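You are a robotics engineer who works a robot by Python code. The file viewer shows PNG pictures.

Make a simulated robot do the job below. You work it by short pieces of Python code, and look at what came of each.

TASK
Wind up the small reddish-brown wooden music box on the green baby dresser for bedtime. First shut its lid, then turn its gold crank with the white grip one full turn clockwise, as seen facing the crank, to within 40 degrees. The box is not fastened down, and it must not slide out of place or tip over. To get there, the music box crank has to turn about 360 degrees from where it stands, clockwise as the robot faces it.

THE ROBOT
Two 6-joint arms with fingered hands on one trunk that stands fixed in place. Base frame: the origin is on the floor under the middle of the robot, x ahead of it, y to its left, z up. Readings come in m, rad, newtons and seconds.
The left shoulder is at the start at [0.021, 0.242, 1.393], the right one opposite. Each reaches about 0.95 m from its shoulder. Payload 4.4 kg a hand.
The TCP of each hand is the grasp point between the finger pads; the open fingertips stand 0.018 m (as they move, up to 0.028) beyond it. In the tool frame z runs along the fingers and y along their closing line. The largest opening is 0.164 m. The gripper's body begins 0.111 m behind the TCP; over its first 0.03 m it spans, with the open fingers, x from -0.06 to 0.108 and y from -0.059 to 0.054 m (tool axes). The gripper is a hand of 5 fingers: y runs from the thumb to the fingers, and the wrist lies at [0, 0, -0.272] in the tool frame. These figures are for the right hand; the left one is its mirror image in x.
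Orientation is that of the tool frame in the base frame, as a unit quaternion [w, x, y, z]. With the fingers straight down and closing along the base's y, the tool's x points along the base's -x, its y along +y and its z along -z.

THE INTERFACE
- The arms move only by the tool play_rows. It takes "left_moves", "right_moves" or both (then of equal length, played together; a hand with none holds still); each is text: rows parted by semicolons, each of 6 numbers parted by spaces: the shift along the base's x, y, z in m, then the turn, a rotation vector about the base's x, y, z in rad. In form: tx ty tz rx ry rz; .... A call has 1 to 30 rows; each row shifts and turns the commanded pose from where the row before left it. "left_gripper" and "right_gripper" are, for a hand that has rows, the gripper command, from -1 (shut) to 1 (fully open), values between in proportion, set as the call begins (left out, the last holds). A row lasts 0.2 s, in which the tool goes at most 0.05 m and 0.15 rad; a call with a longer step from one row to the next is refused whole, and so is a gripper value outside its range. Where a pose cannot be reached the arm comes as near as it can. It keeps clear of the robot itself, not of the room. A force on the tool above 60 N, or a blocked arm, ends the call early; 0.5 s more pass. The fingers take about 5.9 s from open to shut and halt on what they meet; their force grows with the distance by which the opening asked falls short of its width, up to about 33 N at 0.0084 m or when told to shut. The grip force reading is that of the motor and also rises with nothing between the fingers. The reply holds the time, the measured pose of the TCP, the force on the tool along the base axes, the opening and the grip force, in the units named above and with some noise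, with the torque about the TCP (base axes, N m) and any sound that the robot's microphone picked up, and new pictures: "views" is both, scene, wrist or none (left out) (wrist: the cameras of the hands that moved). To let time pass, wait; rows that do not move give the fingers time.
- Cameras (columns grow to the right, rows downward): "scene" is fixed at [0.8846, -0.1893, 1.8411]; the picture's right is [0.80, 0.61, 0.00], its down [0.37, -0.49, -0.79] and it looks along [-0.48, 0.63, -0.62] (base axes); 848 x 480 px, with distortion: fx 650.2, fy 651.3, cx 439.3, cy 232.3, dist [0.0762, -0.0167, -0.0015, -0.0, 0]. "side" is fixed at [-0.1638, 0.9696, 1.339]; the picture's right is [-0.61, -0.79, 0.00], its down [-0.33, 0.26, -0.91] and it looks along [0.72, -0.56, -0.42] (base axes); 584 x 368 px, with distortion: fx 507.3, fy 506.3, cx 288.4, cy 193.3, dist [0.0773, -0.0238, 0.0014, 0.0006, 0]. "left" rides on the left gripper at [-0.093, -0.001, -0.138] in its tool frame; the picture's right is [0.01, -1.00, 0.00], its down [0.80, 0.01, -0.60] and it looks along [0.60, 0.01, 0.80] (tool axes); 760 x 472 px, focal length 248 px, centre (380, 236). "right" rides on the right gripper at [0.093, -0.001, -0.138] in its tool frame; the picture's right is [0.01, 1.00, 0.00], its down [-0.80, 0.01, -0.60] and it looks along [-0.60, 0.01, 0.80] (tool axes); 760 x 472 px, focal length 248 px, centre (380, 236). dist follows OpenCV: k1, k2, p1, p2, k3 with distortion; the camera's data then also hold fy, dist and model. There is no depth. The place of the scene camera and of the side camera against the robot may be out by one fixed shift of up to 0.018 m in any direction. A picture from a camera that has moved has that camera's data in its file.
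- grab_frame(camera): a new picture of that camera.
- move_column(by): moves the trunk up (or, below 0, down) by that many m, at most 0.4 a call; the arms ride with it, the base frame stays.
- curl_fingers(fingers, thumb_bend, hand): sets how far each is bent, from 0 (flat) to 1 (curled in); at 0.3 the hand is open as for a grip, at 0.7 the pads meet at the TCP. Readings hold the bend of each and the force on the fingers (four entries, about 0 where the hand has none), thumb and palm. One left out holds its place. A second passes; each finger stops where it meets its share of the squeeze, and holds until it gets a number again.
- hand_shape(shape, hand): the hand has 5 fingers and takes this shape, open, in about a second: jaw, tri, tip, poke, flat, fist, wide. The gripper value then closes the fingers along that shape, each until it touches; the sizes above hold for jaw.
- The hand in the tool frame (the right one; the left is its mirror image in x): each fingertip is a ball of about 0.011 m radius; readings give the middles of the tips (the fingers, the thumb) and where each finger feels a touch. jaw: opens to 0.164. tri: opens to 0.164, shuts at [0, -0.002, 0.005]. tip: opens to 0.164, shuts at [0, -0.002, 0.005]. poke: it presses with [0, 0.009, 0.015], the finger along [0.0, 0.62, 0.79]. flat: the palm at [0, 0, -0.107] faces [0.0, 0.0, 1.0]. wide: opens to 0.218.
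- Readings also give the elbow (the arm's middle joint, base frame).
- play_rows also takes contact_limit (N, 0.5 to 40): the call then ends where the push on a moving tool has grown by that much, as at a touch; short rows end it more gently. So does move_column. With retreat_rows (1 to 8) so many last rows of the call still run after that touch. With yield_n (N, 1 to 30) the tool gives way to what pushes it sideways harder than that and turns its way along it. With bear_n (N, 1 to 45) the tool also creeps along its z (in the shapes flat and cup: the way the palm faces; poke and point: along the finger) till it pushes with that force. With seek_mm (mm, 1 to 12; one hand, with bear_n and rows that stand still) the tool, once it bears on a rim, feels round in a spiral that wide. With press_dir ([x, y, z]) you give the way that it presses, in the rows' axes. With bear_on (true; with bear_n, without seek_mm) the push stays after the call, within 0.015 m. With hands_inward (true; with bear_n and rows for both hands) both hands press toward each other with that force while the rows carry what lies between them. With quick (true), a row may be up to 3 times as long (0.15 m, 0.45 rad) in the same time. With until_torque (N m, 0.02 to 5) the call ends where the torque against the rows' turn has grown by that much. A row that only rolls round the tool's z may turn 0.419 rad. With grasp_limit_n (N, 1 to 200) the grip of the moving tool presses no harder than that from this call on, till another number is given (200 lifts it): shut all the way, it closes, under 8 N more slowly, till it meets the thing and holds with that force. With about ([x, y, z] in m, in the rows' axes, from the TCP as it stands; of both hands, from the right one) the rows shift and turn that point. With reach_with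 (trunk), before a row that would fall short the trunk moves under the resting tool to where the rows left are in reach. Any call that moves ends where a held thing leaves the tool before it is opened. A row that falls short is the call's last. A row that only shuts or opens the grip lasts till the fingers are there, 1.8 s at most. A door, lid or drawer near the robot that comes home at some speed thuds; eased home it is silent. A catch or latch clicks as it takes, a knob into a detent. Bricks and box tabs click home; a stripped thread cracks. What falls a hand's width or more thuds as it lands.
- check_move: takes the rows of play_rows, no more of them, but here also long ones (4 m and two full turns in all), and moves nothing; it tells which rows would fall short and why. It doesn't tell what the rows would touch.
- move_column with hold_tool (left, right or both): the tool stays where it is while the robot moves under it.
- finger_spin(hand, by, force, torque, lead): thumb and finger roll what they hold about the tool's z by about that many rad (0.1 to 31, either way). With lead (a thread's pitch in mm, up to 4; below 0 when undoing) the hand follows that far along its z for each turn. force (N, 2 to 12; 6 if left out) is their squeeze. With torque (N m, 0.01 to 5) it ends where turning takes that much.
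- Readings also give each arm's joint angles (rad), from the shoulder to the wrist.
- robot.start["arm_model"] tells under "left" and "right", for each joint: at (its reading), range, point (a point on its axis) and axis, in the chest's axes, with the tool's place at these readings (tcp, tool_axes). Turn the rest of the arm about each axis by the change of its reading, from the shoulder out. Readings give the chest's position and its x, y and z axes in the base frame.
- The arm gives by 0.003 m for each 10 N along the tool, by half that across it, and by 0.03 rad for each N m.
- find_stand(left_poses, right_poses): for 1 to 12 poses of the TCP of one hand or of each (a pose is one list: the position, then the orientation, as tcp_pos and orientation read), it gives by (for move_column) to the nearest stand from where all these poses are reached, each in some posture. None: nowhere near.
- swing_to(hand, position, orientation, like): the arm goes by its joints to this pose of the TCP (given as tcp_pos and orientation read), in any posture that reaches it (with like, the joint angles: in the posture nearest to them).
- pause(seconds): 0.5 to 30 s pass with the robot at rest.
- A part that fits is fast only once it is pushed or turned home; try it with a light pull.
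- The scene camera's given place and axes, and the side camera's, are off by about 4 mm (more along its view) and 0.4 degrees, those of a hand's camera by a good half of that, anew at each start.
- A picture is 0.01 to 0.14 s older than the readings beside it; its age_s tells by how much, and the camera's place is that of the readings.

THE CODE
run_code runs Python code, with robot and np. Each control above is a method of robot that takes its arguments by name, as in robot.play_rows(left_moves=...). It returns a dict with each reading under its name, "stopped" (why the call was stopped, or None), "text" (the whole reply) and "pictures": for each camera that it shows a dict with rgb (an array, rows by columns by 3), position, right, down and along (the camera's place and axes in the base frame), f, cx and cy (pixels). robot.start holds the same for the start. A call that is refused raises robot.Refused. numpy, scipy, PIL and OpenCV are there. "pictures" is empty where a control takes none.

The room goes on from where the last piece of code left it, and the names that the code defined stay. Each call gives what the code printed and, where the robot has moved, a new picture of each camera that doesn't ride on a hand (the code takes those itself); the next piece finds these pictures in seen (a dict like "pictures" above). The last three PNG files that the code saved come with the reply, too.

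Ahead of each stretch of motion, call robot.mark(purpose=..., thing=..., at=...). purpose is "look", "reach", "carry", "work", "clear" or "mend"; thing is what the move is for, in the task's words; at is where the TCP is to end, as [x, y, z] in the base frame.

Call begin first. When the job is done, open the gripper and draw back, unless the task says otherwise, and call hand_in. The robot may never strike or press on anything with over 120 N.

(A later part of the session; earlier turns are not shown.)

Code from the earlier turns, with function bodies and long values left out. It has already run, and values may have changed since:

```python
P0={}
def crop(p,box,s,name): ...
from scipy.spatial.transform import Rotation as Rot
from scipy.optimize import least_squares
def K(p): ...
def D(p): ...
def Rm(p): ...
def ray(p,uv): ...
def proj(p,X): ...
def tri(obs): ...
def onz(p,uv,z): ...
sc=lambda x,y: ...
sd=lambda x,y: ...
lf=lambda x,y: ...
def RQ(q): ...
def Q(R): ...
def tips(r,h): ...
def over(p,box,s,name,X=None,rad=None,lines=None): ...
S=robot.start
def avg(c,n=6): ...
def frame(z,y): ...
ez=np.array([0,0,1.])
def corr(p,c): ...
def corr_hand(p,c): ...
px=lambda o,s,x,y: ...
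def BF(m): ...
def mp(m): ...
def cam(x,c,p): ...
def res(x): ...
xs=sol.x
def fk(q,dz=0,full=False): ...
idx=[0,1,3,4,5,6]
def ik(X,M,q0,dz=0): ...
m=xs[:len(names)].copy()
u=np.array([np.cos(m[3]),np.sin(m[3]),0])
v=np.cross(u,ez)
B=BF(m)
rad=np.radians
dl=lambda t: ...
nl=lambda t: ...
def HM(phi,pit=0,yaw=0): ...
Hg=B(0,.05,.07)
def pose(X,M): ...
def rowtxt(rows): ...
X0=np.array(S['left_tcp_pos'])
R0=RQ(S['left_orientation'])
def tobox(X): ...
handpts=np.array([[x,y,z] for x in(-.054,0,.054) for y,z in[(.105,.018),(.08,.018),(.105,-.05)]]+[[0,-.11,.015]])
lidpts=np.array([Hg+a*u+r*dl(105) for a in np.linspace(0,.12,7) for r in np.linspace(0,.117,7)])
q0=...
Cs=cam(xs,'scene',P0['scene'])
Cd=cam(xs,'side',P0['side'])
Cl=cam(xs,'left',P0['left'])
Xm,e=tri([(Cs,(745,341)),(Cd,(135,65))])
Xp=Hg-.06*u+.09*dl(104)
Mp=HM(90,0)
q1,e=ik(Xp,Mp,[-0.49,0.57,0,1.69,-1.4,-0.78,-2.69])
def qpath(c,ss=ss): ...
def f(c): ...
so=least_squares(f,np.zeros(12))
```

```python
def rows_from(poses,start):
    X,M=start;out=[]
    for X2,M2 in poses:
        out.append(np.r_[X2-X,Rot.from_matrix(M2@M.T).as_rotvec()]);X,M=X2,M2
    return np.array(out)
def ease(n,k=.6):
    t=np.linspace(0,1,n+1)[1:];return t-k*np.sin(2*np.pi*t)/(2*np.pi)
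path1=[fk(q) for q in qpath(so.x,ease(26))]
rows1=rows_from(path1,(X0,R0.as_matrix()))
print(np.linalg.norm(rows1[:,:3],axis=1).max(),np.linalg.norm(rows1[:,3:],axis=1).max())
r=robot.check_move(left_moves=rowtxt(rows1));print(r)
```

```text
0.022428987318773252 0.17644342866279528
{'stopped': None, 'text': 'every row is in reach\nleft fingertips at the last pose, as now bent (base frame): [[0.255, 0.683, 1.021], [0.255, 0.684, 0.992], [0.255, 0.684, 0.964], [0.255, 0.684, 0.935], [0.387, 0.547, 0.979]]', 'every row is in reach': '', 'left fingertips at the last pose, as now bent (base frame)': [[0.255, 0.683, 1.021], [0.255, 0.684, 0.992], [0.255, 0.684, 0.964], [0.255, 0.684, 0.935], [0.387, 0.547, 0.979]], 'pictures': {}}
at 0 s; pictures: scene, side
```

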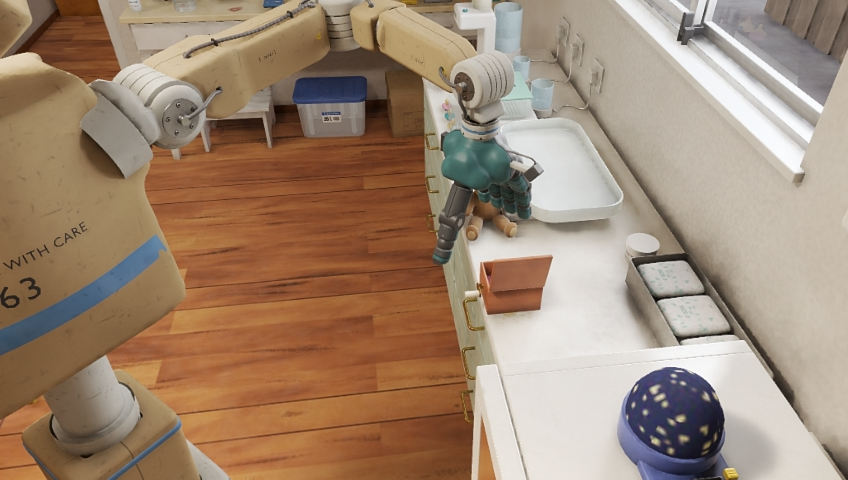

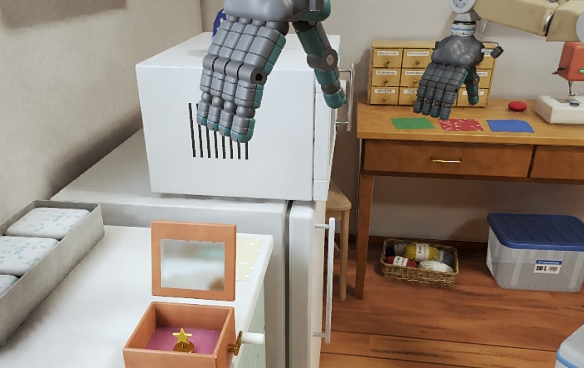

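```python
full=[fk(q) for q in qpath(so.x,ease(14,0))]+[(Hg+.008*u+.09*dl(t),HM(p)) for t,p in[(104,90),(60,70),(14,40)]]+[(Hg-.08*u+.09*dl(14),HM(40)),(B(-.08,.022,.04),HM(90))]+[(B(-.04,.022*np.cos(rad(a)),.04+.022*np.sin(rad(a))),HM(90)) for a in range(0,-361,-45)]
print(robot.check_move(left_moves=rowtxt(rows_from(full,(X0,R0.as_matrix()))))['text'])
robot.mark(purpose='reach',thing='music box lid',at=[float(a) for a in Hg+.008*u+.09*dl(104)])
r=robot.hand_shape(shape='tri',hand='left');print(r['text'])
p=robot.grab_frame(camera='left')['pictures']['left'];crop(p,(0,0,760,472),2,'a.png')
```

```text
every row is in reach
left fingertips at the last pose, as now bent (base frame): [[0.234, 0.733, 0.904], [0.234, 0.733, 0.875], [0.234, 0.733, 0.847], [0.234, 0.733, 0.818], [0.366, 0.596, 0.861]]
clock: 0.9
left_tcp_pos: [0.3809, 0.5606, 1.1476]
left_orientation: [-0.003, 0.001, 1.0, -0.002]
left_wrist_force: [0.9, -0.3, -0.5]
left_moment: [-0.01, -0.03, 0.0]
left_grip_width: 0.1639
left_grasp_force: 0.0
left_shape: tri
left_bend: [0.3, 0.3]
left_finger forces: [0.0, 0.0, 0.0, 0.0, 0.1, 0.1]
left_fingertips: [[-0.0426, 0.0929, 0.006], [-0.0138, 0.0926, 0.0058], [0.0144, 0.0926, 0.0065], [0.0433, 0.0929, 0.0056], [0.0003, -0.0972, 0.0024]]
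left_joint angles: [-0.028, 1.703, 0.0, 1.787, -1.447, 1.515, -1.363]
left_elbow: [0.0498, 0.5938, 1.4413]
right_tcp_pos: [0.6616, -0.2419, 0.9609]
right_orientation: [-0.001, 0.0, 1.0, -0.001]
right_wrist_force: [-0.9, 0.7, -1.0]
right_moment: [0.0, 0.0, -0.01]
right_grip_width: 0.1634
right_grasp_force: 0.0
right_shape: jaw
right_bend: [0.3, 0.3]
right_finger forces: [0.1, 0.0, 0.0, 0.0, 0.1, 0.0]
right_fingertips: [[0.043, 0.0932, 0.0065], [0.014, 0.0926, 0.0071], [-0.0139, 0.093, 0.007], [-0.0426, 0.093, 0.0059], [-0.0001, -0.0958, 0.0043]]
right_joint angles: [0.894, 0.223, 0.0, 0.895, 0.257, -1.759, -1.459]
right_elbow: [0.3318, -0.2705, 1.2029]
trunk travel left (down, up): [-0.645, 0.097]
chest position: [0.0092, 0.0031, 1.3911]
chest axes: [[1.0, 0.0, -0.0079], [0.0, 1.0, -0.0027], [0.0079, 0.0027, 1.0]]
at 1 s; pictures: scene, side, a.png
```

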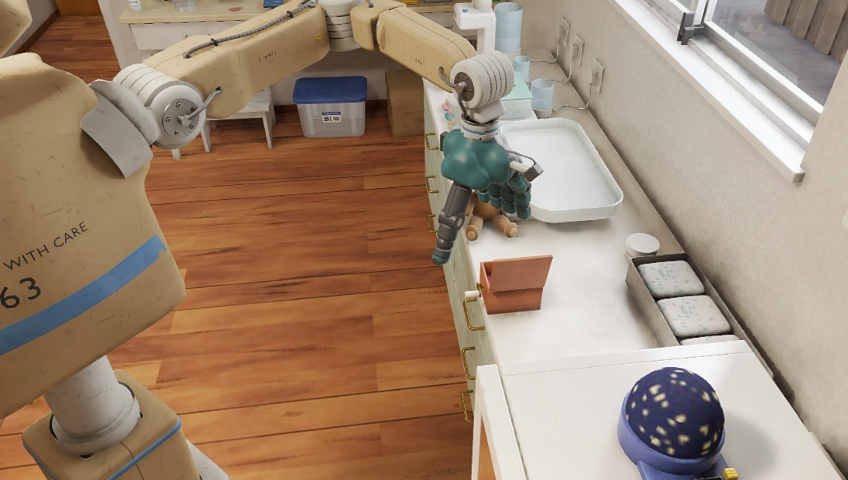

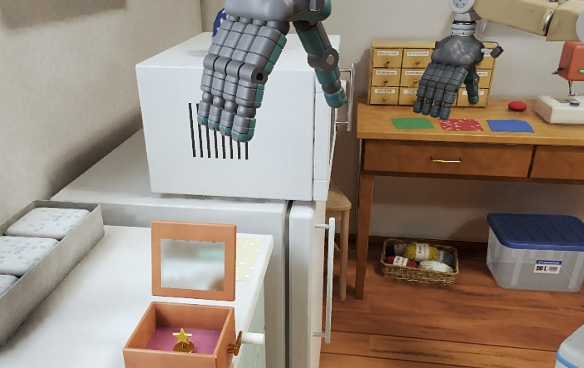

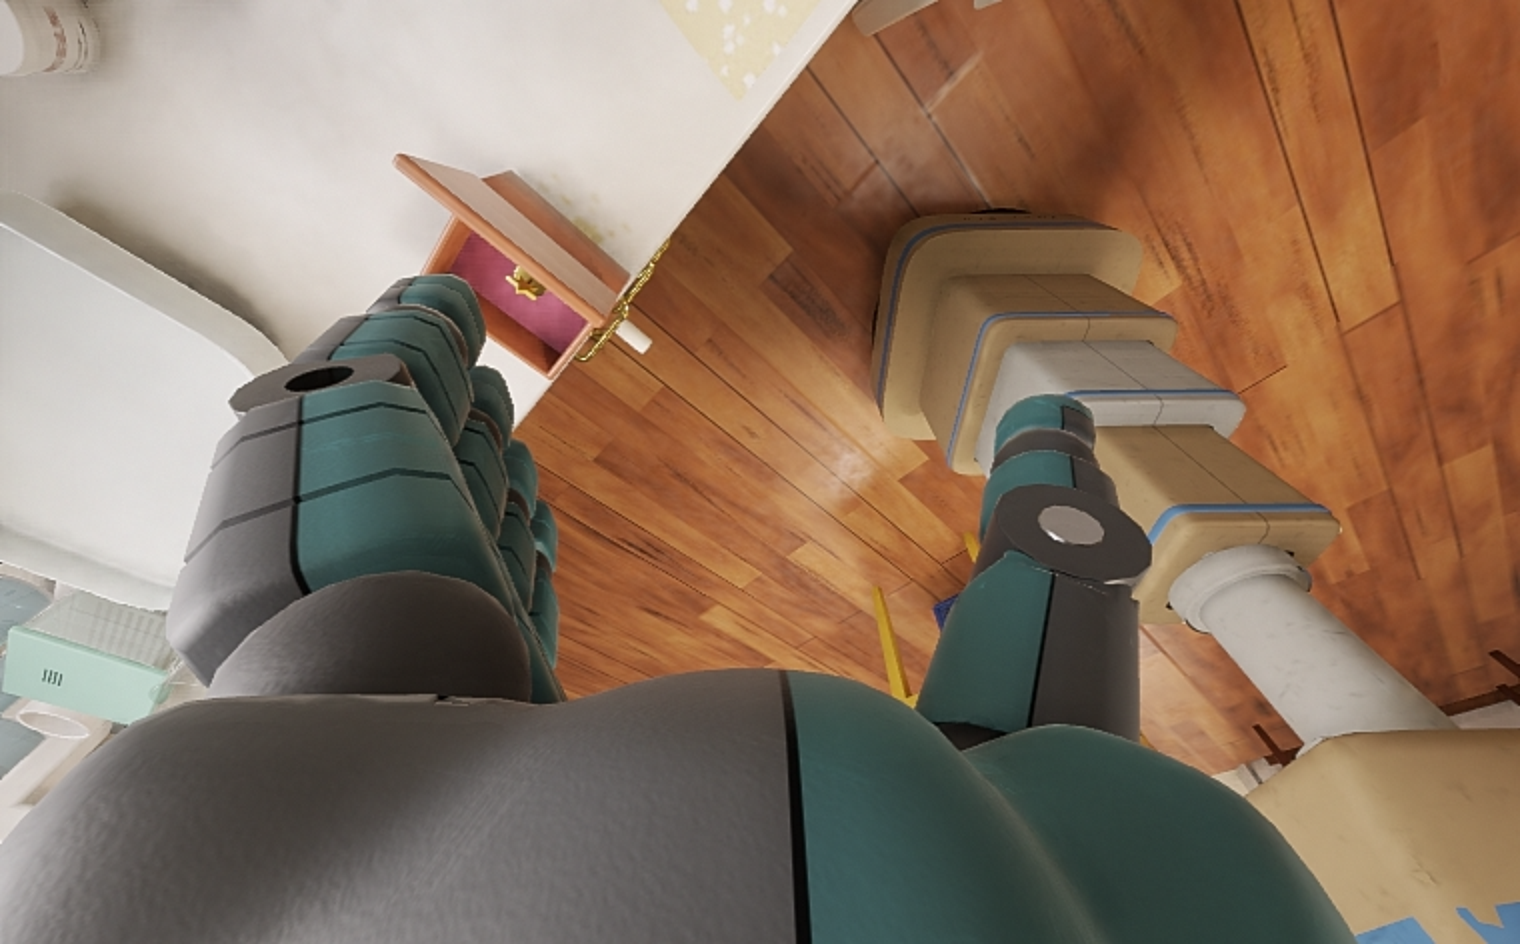

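```python
def brief(r):
    print('t',r['clock'],'stop',r['stopped'],'tcp(box)',tobox(r['left_tcp_pos'])[0],'F(uvz)',(np.array([u,v,ez])@r['left_wrist_force']).round(1),'M',r['left_moment'],'w',r['left_grip_width'],'gf',r['left_grasp_force'],'ff',r['left_finger forces'])
    known=set(S.keys())
    for k in r:
        if k not in known: print('   ',k,r[k])
cmd=[X0.copy(),R0.as_matrix()]
def go(poses,**kw):
    global cmd,last
    rows=rows_from(poses,cmd)
    r=robot.play_rows(left_moves=rowtxt(rows),**kw);last=r
    if r['stopped'] is None: cmd=[np.array(poses[-1][0]),poses[-1][1]]
    else: cmd=[np.array(r['left_tcp_pos']),RQ(r['left_orientation']).as_matrix()]
    brief(r);return r
gv=lambda w:-1+2*w/.164
path1=[fk(q) for q in qpath(so.x,ease(30,.5))]
r=go(path1,left_gripper=gv(.03));print(r['text'])
print(tobox(cmd[0]),np.degrees((RQ(r['left_orientation'])*Rot.from_matrix(cmd[1]).inv()).as_rotvec()))
R1=r;A1={c:avg(c,4) for c in ['scene','side','left']}
over(A1['left'],(0,0,760,472),2,'a.png',np.array(list(mp(m).values())))
```

```text
t 8.0 stop None tcp(box) [-0.0645  0.0699  0.1585] F(uvz) [-0.  -1.  -0.7] M [0.0, -0.01, 0.01] w 0.0311 gf 0.2 ff [0.0, 0.0, 0.0, 0.1, 0.1, 0.0]
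    left joints allow a turn about the tool's z of [0.349, -5.585]
clock: 8.0
left_tcp_pos: [0.3169, 0.6131, 0.9777]
left_orientation: [0.654, -0.27, 0.653, 0.271]
left_wrist_force: [-0.7, 0.7, -0.7]
left_moment: [0.0, -0.01, 0.01]
left_grip_width: 0.0311
left_grasp_force: 0.2
left_shape: tri
left_bend: [0.63, 0.62]
left_finger forces: [0.0, 0.0, 0.0, 0.1, 0.1, 0.0]
left_fingertips: [[-0.0427, 0.0252, 0.0057], [-0.0136, 0.0257, 0.0055], [0.0141, 0.0264, 0.0055], [0.0435, 0.0261, 0.0054], [-0.0005, -0.0289, 0.0031]]
left_joint angles: [-0.625, 0.456, 0.0, 1.819, -1.527, -0.787, -2.588]
left_elbow: [-0.1738, 0.3816, 1.1268]
right_tcp_pos: [0.6608, -0.242, 0.9606]
right_orientation: [-0.001, 0.0, 1.0, -0.001]
right_wrist_force: [-0.2, 0.7, 0.5]
right_moment: [-0.04, 0.04, 0.0]
right_grip_width: 0.1634
right_grasp_force: 0.0
right_shape: jaw
right_bend: [0.3, 0.3]
right_finger forces: [0.0, 0.0, 0.1, 0.0, 0.0, 0.0]
right_fingertips: [[0.043, 0.0932, 0.0065], [0.014, 0.0926, 0.0071], [-0.0139, 0.093, 0.007], [-0.0426, 0.093, 0.0059], [-0.0001, -0.0958, 0.0043]]
right_joint angles: [0.899, 0.222, 0.0, 0.881, 0.253, -1.754, -1.459]
right_elbow: [0.3314, -0.2703, 1.2035]
left joints allow a turn about the tool's z of: [0.349, -5.585]
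trunk travel left (down, up): [-0.645, 0.097]
chest position: [0.0065, 0.0023, 1.3895]
chest axes: [[1.0, 0.0, -0.0061], [0.0, 1.0, -0.0015], [0.0061, 0.0015, 1.0]]
[[-0.06    0.0718  0.1573]] [ 0.1058 -0.044   0.1325]
at 8 s; pictures: scene, side, a.png
```

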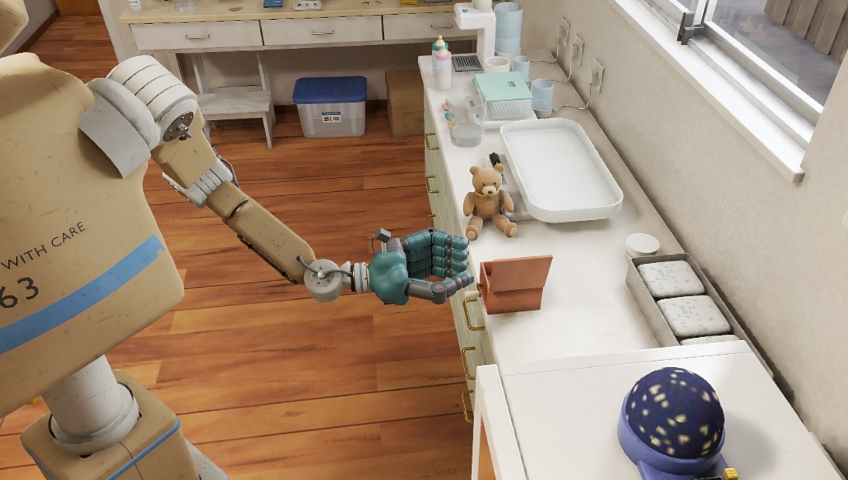

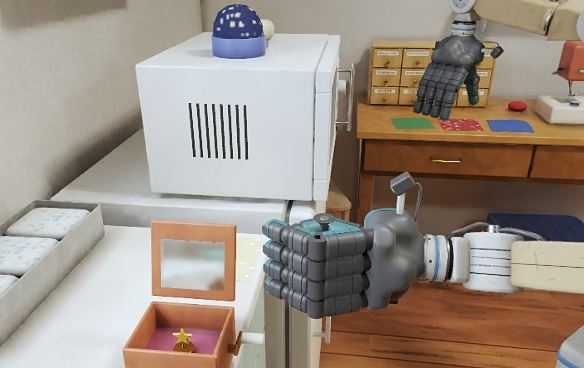

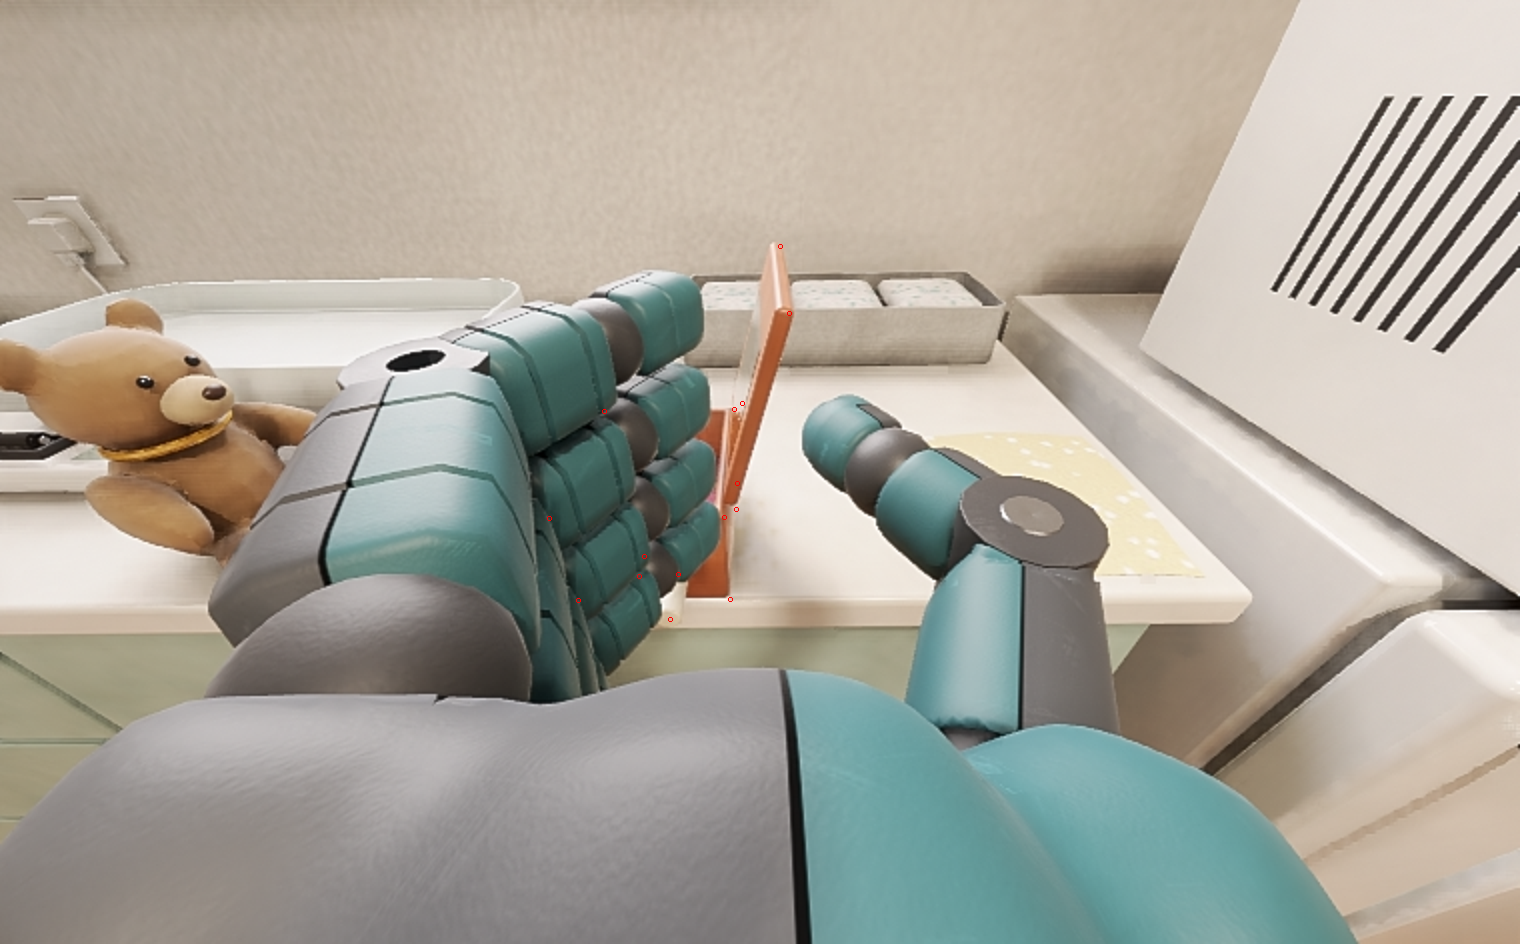

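```python
crop(A1['left'],(320,110,440,320),6,'a.png')
X=tips(R1,'left')
over(cam(xs,'scene',A1['scene']),(400,215,500,315),10,'b.png',X,.011)
over(cam(xs,'side',A1['side']),(230,200,350,320),8,'c.png',X,.011)
```

```text
at 8 s; pictures: a.png, b.png, c.png
```

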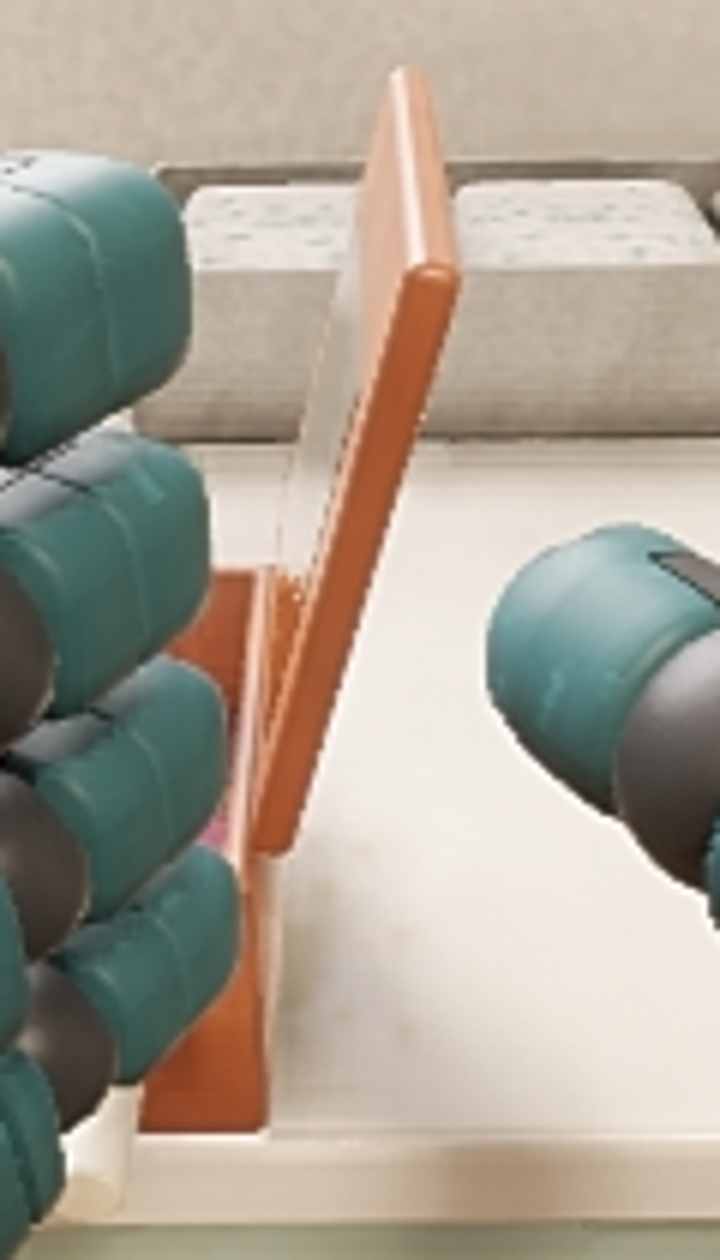

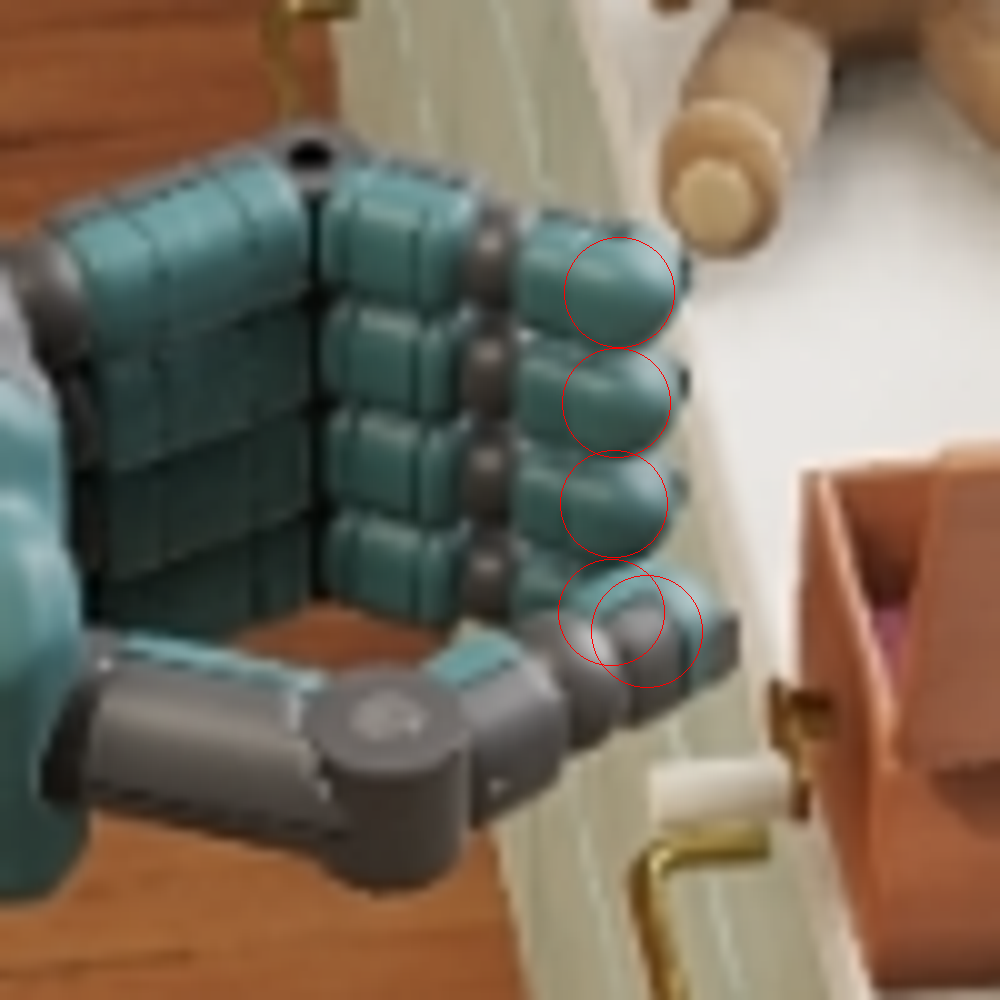

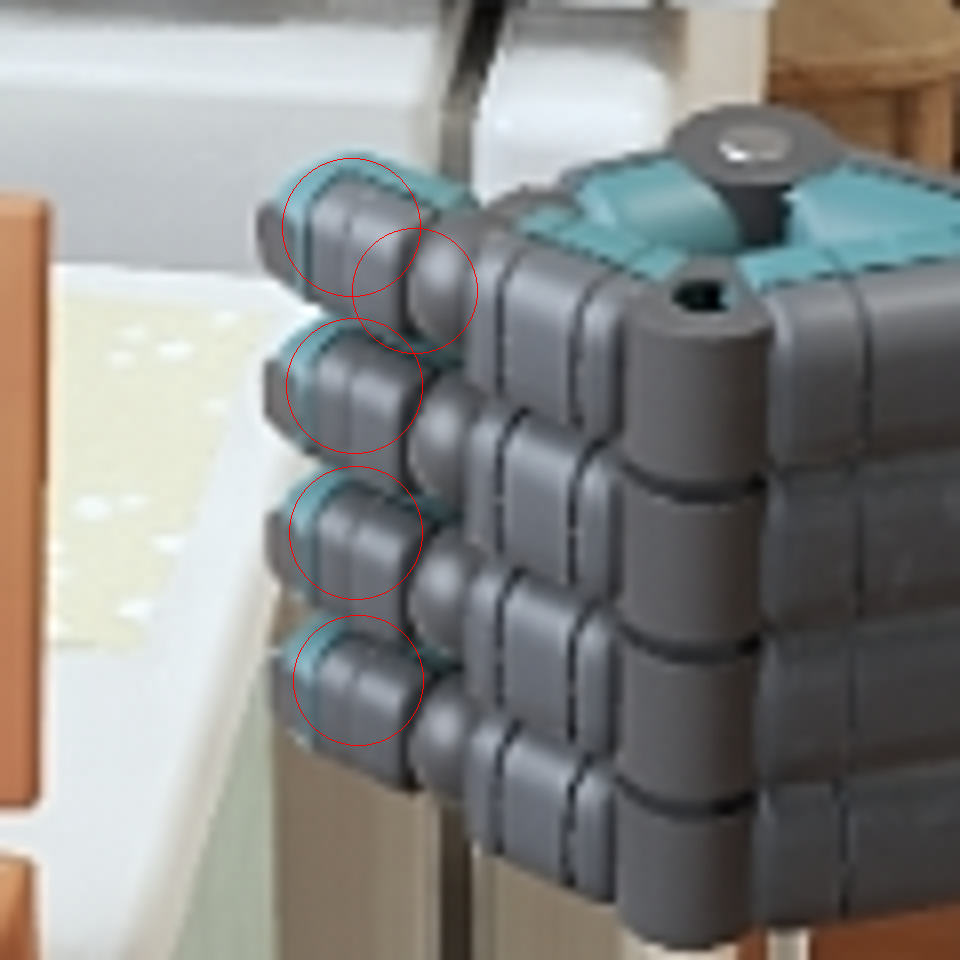

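```python
def onu(p,uv,uu):
    o,d=ray(p,uv);return o+d*((m[:3]+uu*u-o)@u)/(d@u)
c1=cam(xs,'left',A1['left'])
for nm,xy,uu in [('top in',(410,265),0),('top out',(460,272),0),('bot in',(255,850),0),('bot out',(290,857),0),('box bottom',(268,1135),0),('far top',(405,68),.119),('far rim',(275,568),.119),('grip end',(92,1193),-.0457)]:
    print(nm,tobox(onu(c1,px((320,110),6,*xy),uu))[0],tobox(onu(A1['left'],px((320,110),6,*xy),uu))[0])
```

```text
top in [-0.      0.0771  0.1827] [-0.      0.0764  0.184 ]
top out [0.     0.0841 0.1816] [0.     0.0832 0.183 ]
bot in [-0.      0.0499  0.0769] [-0.      0.0493  0.0796]
bot out [0.     0.0561 0.0752] [0.     0.0555 0.0778]
box bottom [ 0.      0.0483 -0.0027] [-0.      0.0477  0.001 ]
far top [0.119  0.079  0.1829] [0.119  0.0782 0.1841]
far rim [0.119  0.0473 0.0679] [0.119  0.0466 0.07  ]
grip end [-0.0457  0.0224  0.0387] [-0.0457  0.0224  0.0424]
at 8 s; pictures: none, as the robot has not moved
```

```python
def sync(r=None):
    global cmd
    r=r or last;cmd=[np.array(r['left_tcp_pos']),cmd[1]]
def seg(a,b,n,k=.6):
    rv=Rot.from_matrix(b[1]@a[1].T).as_rotvec()
    return [(a[0]+(b[0]-a[0])*s,Rot.from_rotvec(rv*s).as_matrix()@a[1]) for s in ease(n,k)]
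def look(n=3):
    return {c:avg(c,n) for c in ['scene','side','left']}
Hg=B(0,.052,.073);sync()
LP=lambda th,phi,d0=.095,uu=.012:(Hg+uu*u+d0*dl(th),HM(phi))
r=go(seg(cmd,LP(100,90),7))
robot.mark(purpose='work',thing='music box lid',at=[float(a) for a in LP(62,68)[0]])
r=go([LP(100-38*s,90-22*s) for s in ease(9)])
R2=r;A2=look()
crop(A2['left'],(230,110,530,350),4,'a.png');crop(A2['side'],(100,200,330,368),5,'b.png');crop(A2['scene'],(420,200,580,340),6,'c.png')
```

```text
t 9.9 stop None tcp(box) [0.0123 0.0672 0.1673] F(uvz) [-0.4  0.3 -0.4] M [-0.03, 0.04, -0.02] w 0.0311 gf 0.1 ff [0.0, 0.0, 0.1, 0.0, 0.0, 0.1]
    left joints allow a turn about the tool's z of [0.349, -5.585]
t 12.1 stop None tcp(box) [0.011  0.0054 0.1562] F(uvz) [0.1 0.9 0.5] M [0.0, 0.02, 0.02] w 0.0305 gf 0.1 ff [0.1, 0.0, 0.1, 0.1, 0.2, 0.0]
    left joints allow a turn about the tool's z of [0.873, -4.887]
at 12 s; pictures: scene, side, a.png, b.png, c.png
```

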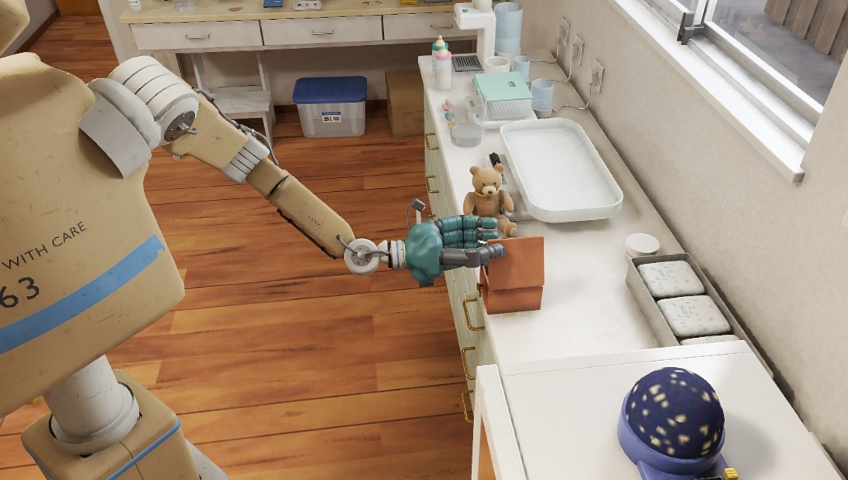

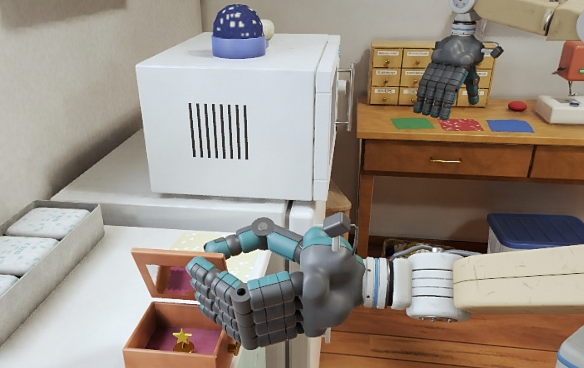

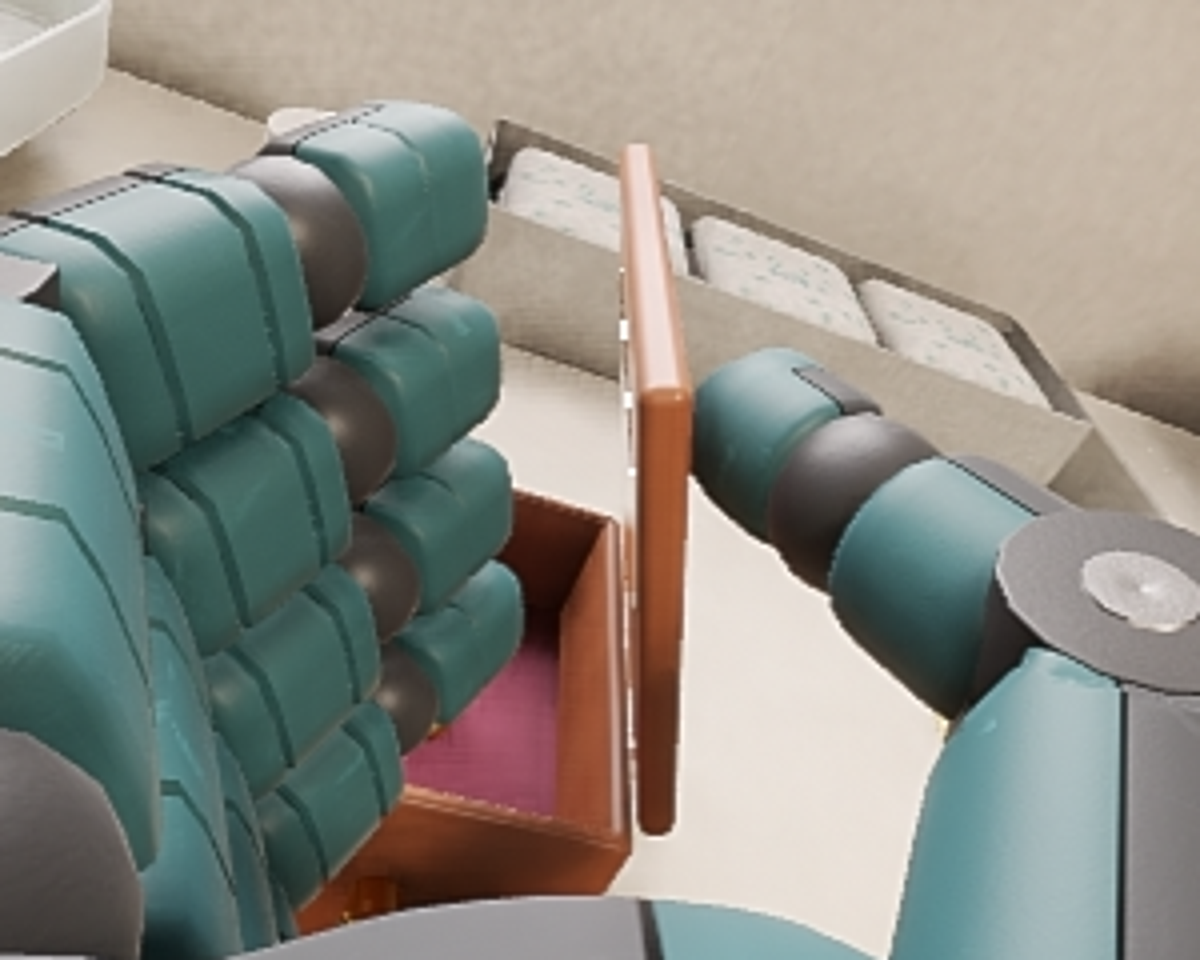

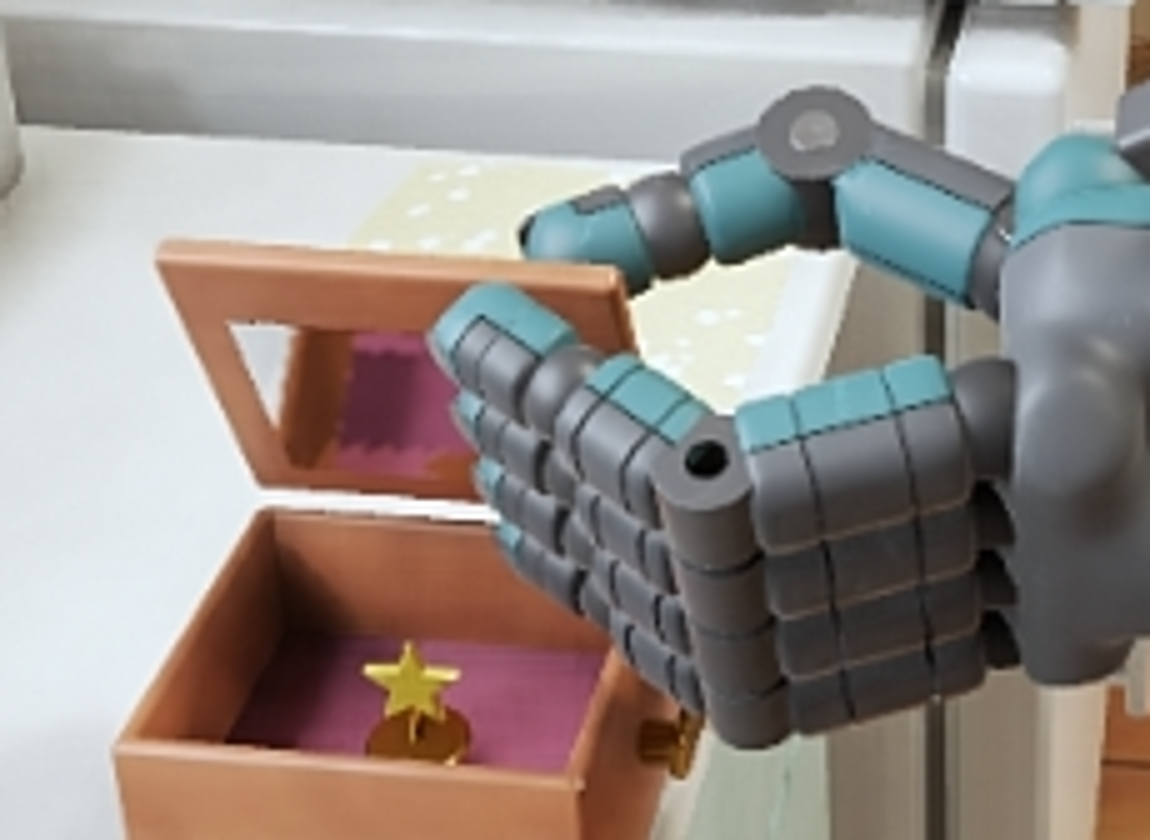

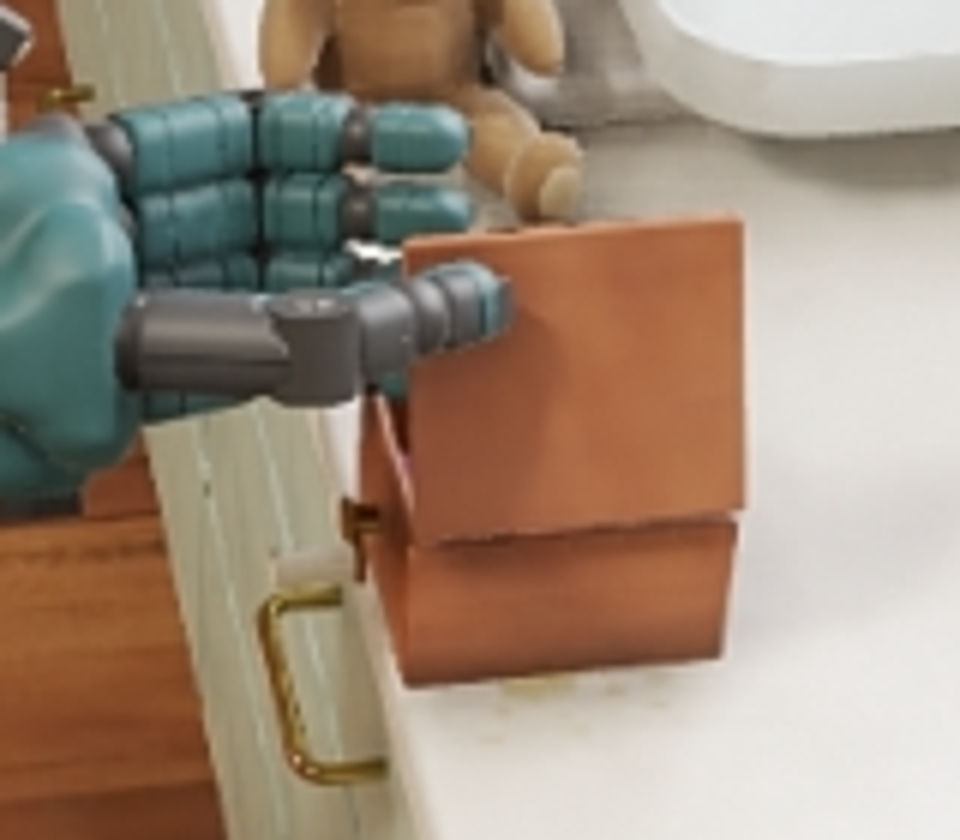

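```python
tt=np.array(last['left_fingertips'])[4]
th0=tobox(tips(last,'left')[4])[0];print(th0)
rel=tips(last,'left')[4]-Hg;rr=np.hypot(rel@v,rel[2]);a0=np.degrees(np.arctan2(rel[2],-rel@v)-np.arcsin(.015/rr));d00=np.sqrt(rr**2-.015**2);print(a0,d00)
def TP(th,phi,d0):
    M=HM(phi);return (Hg+.015*u+d0*dl(th)+.015*nl(th)-M@tt,M)
sync()
robot.mark(purpose='work',thing='music box lid',at=[float(a) for a in TP(0,84,.09)[0]])
path=[TP(a0+(5-a0)*s,68+16*min(1,s*1.8),d00+(.09-d00)*s) for s in ease(13,.5)]
ft=np.array(last['left_fingertips'])
print(np.array([tobox(X+M@ft[3])[0] for X,M in path]).round(3))
r=go(path)
r=go([TP(t,84,.09) for t in np.linspace(4,-2.5,8)],contact_limit=2.5)
R3=r;A3=look();print(tobox(tips(r,'left')))
crop(A3['left'],(230,110,530,350),4,'a.png');crop(A3['side'],(100,200,330,368),5,'b.png');crop(A3['scene'],(420,200,580,340),6,'c.png')
```

```text
[0.0141 0.0319 0.1677]
69.12793308905093 0.0956487476256581
[[ 0.017 -0.008  0.106]
 [ 0.017 -0.014  0.105]
 [ 0.017 -0.022  0.104]
 [ 0.017 -0.033  0.101]
 [ 0.017 -0.044  0.098]
 [ 0.017 -0.056  0.093]
 [ 0.017 -0.067  0.087]
 [ 0.017 -0.074  0.078]
 [ 0.017 -0.079  0.069]
 [ 0.017 -0.082  0.061]
 [ 0.017 -0.084  0.055]
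 [ 0.017 -0.086  0.05 ]
 [ 0.017 -0.086  0.046]]
t 15.0 stop None tcp(box) [ 0.0115 -0.063   0.0936] F(uvz) [-0.8 -0.1 -0.4] M [0.0, -0.05, -0.01] w 0.031 gf 0.1 ff [0.0, 0.0, 0.1, 0.0, 0.0, 0.1]
    left joints allow a turn about the tool's z of [1.047, -4.887]
t 16.4 stop stopped in row 5 (left hand): the force on the tool changed by as much as was asked; the commanded pose now lies on the row's line, as far along as the tool got tcp(box) [ 0.0122 -0.0647  0.0902] F(uvz) [-0.1  0.1  0.9] M [-0.07, 0.0, 0.0] w 0.0314 gf 0.0 ff [0.0, 0.0, 0.1, 0.1, 1.6, 0.0]
    left_touch [None, None, None, None, [0.0158, -0.0394, -0.014]]
    left joints allow a turn about the tool's z of [1.047, -4.712]
    heard thud
    stopped in row 5 (left hand) the force on the tool changed by as much as was asked; the commanded pose now lies on the row's line, as far along as the tool got
[[ 0.0179 -0.0945  0.1298]
 [ 0.0177 -0.0917  0.1009]
 [ 0.0176 -0.0893  0.0733]
 [ 0.0174 -0.0858  0.0441]
 [ 0.0152 -0.0352  0.0934]]
at 16 s; pictures: scene, side, a.png, b.png, c.png
```

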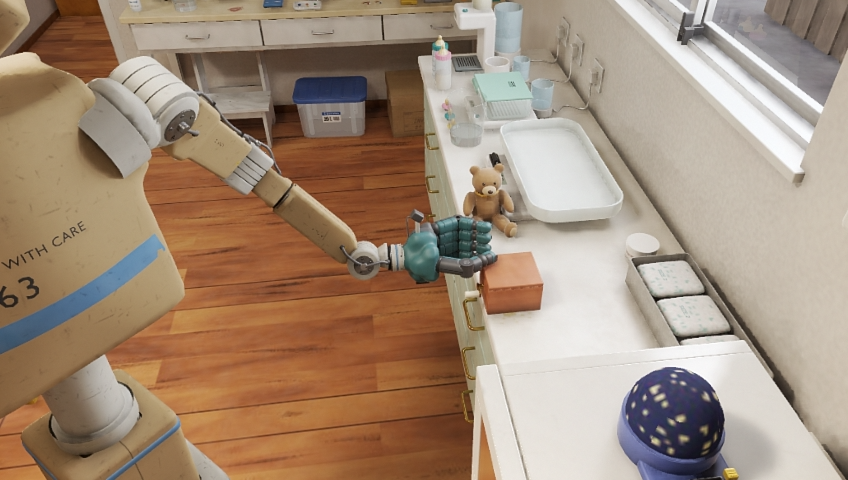

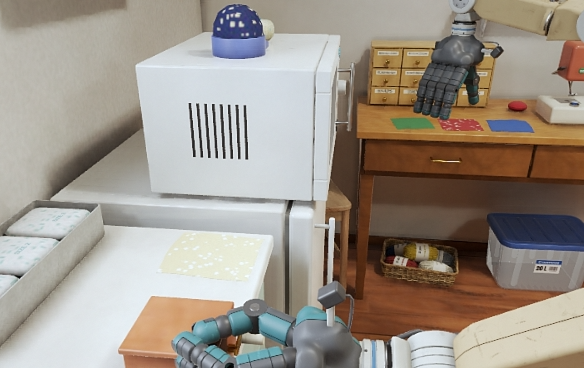

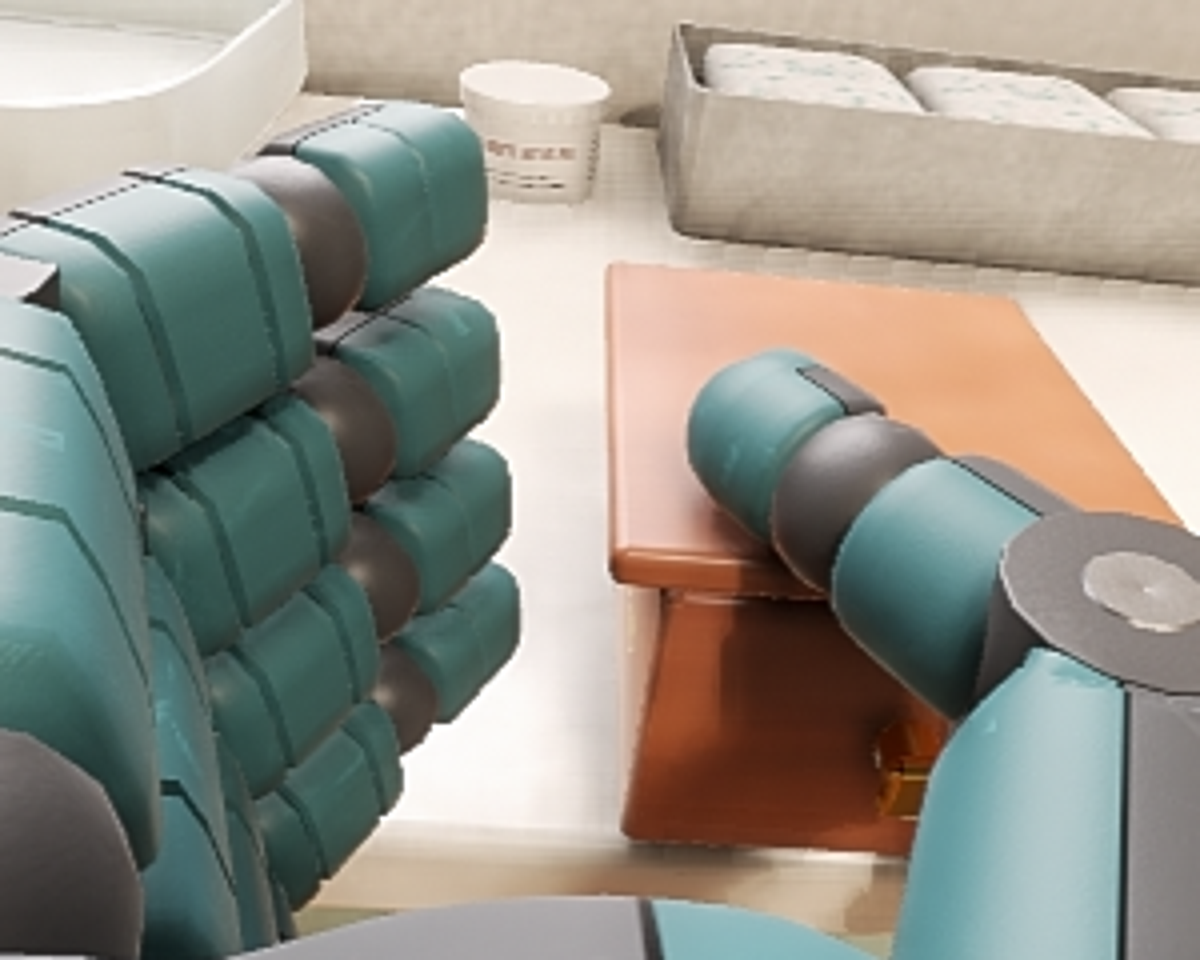

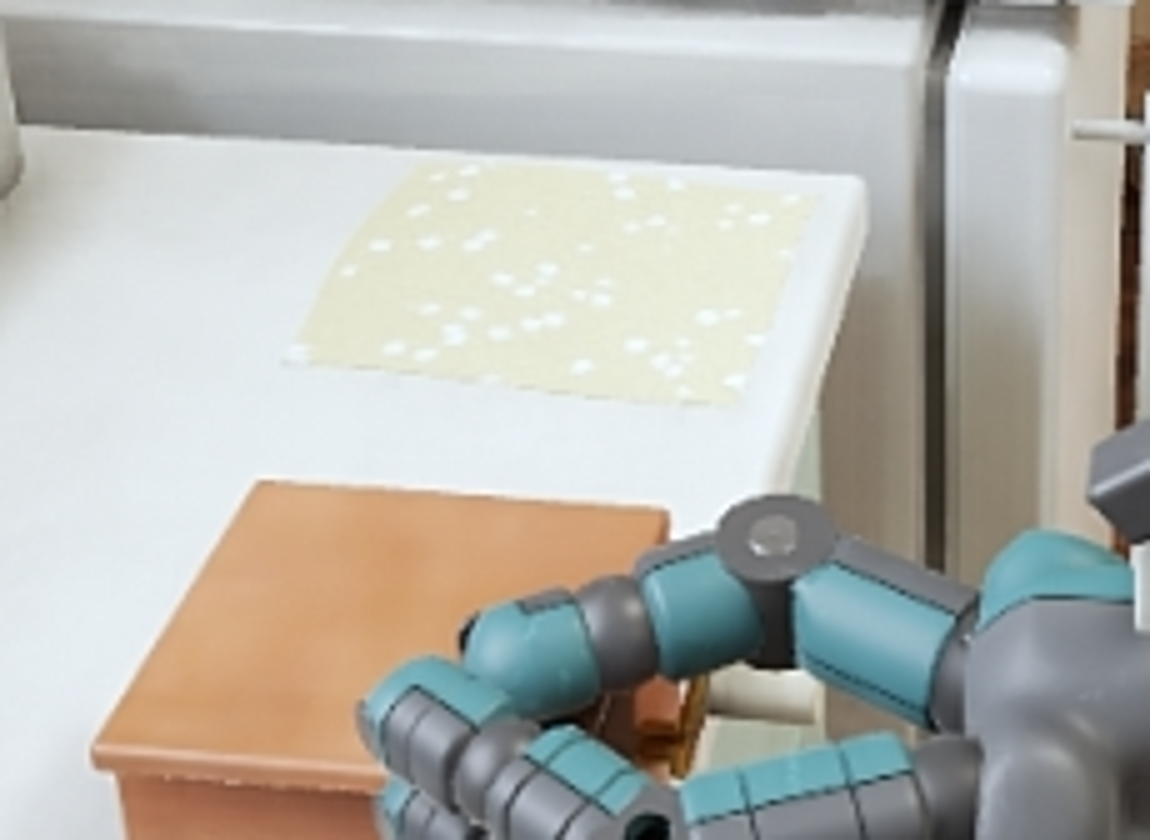

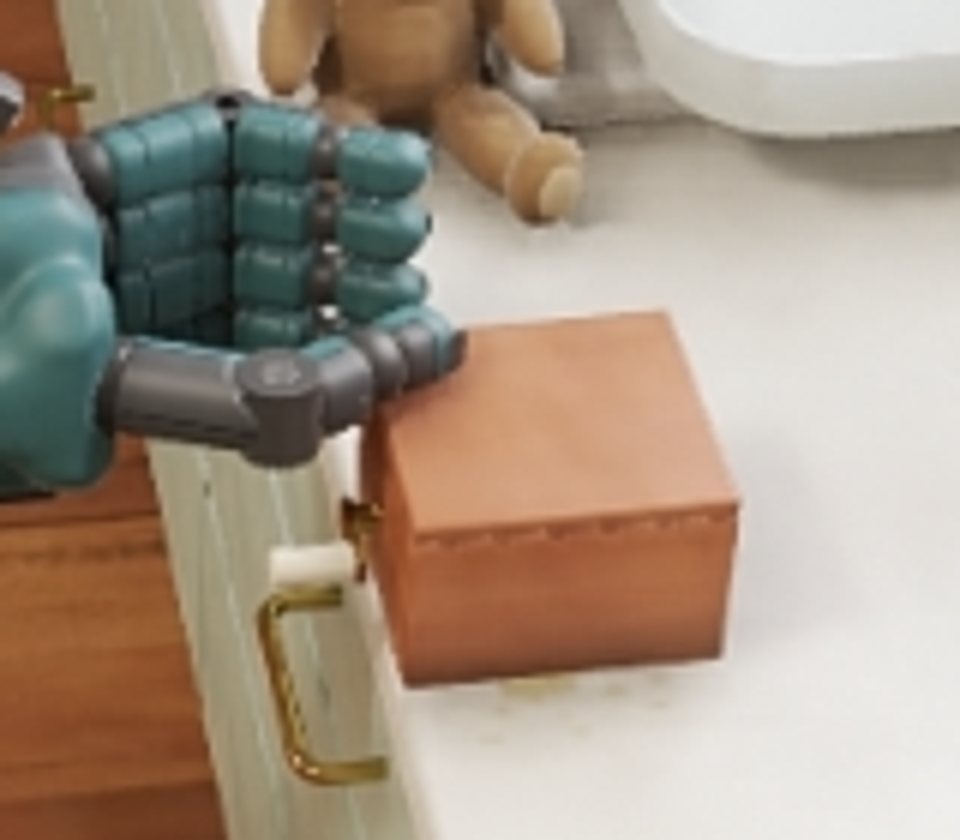

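```python
def bez(P,s):
    P=[np.array(p,float) for p in P]
    while len(P)>1: P=[a+(b-a)*s for a,b in zip(P[:-1],P[1:])]
    return P[0]
b0=tobox(cmd[0])[0]
robot.mark(purpose='reach',thing='white grip of the crank',at=[float(a) for a in B(-.0415,.0205,.041)])
ctrl=[b0,(-.02,b0[1],.112),(-.085,-.06,.10),(-.088,-.01,.065),(-.083,.011,.047)]
rv=Rot.from_matrix(HM(90)@cmd[1].T).as_rotvec()
path=[(B(*bez(ctrl,s)),Rot.from_rotvec(rv*s).as_matrix()@cmd[1]) for s in ease(11,.5)]
print(tobox([p[0] for p in path]).round(3))
r=go(path);R4=r;A4=look(5)
print(np.degrees((RQ(r['left_orientation'])*Rot.from_matrix(cmd[1]).inv()).as_rotvec()))
crop(A4['left'],(230,110,530,350),4,'a.png');crop(A4['left'],(340,165,420,255),12,'b.png');crop(A4['scene'],(400,220,560,350),6,'c.png')
```

```text
[[ 0.006 -0.065  0.094]
 [-0.004 -0.064  0.097]
 [-0.018 -0.063  0.1  ]
 [-0.036 -0.059  0.099]
 [-0.055 -0.05   0.095]
 [-0.07  -0.038  0.085]
 [-0.08  -0.023  0.074]
 [-0.084 -0.01   0.064]
 [-0.084  0.     0.056]
 [-0.084  0.007  0.051]
 [-0.083  0.011  0.047]]
t 19.0 stop None tcp(box) [-0.0834  0.0118  0.0478] F(uvz) [ 0.4 -0.3  0.4] M [-0.01, -0.07, -0.01] w 0.0314 gf 0.0 ff [0.0, 0.1, 0.1, 0.0, 0.0, 0.0]
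    left joints allow a turn about the tool's z of [0.873, -5.061]
[ 0.6349 -0.264   0.2384]
at 19 s; pictures: scene, side, a.png, b.png, c.png
```

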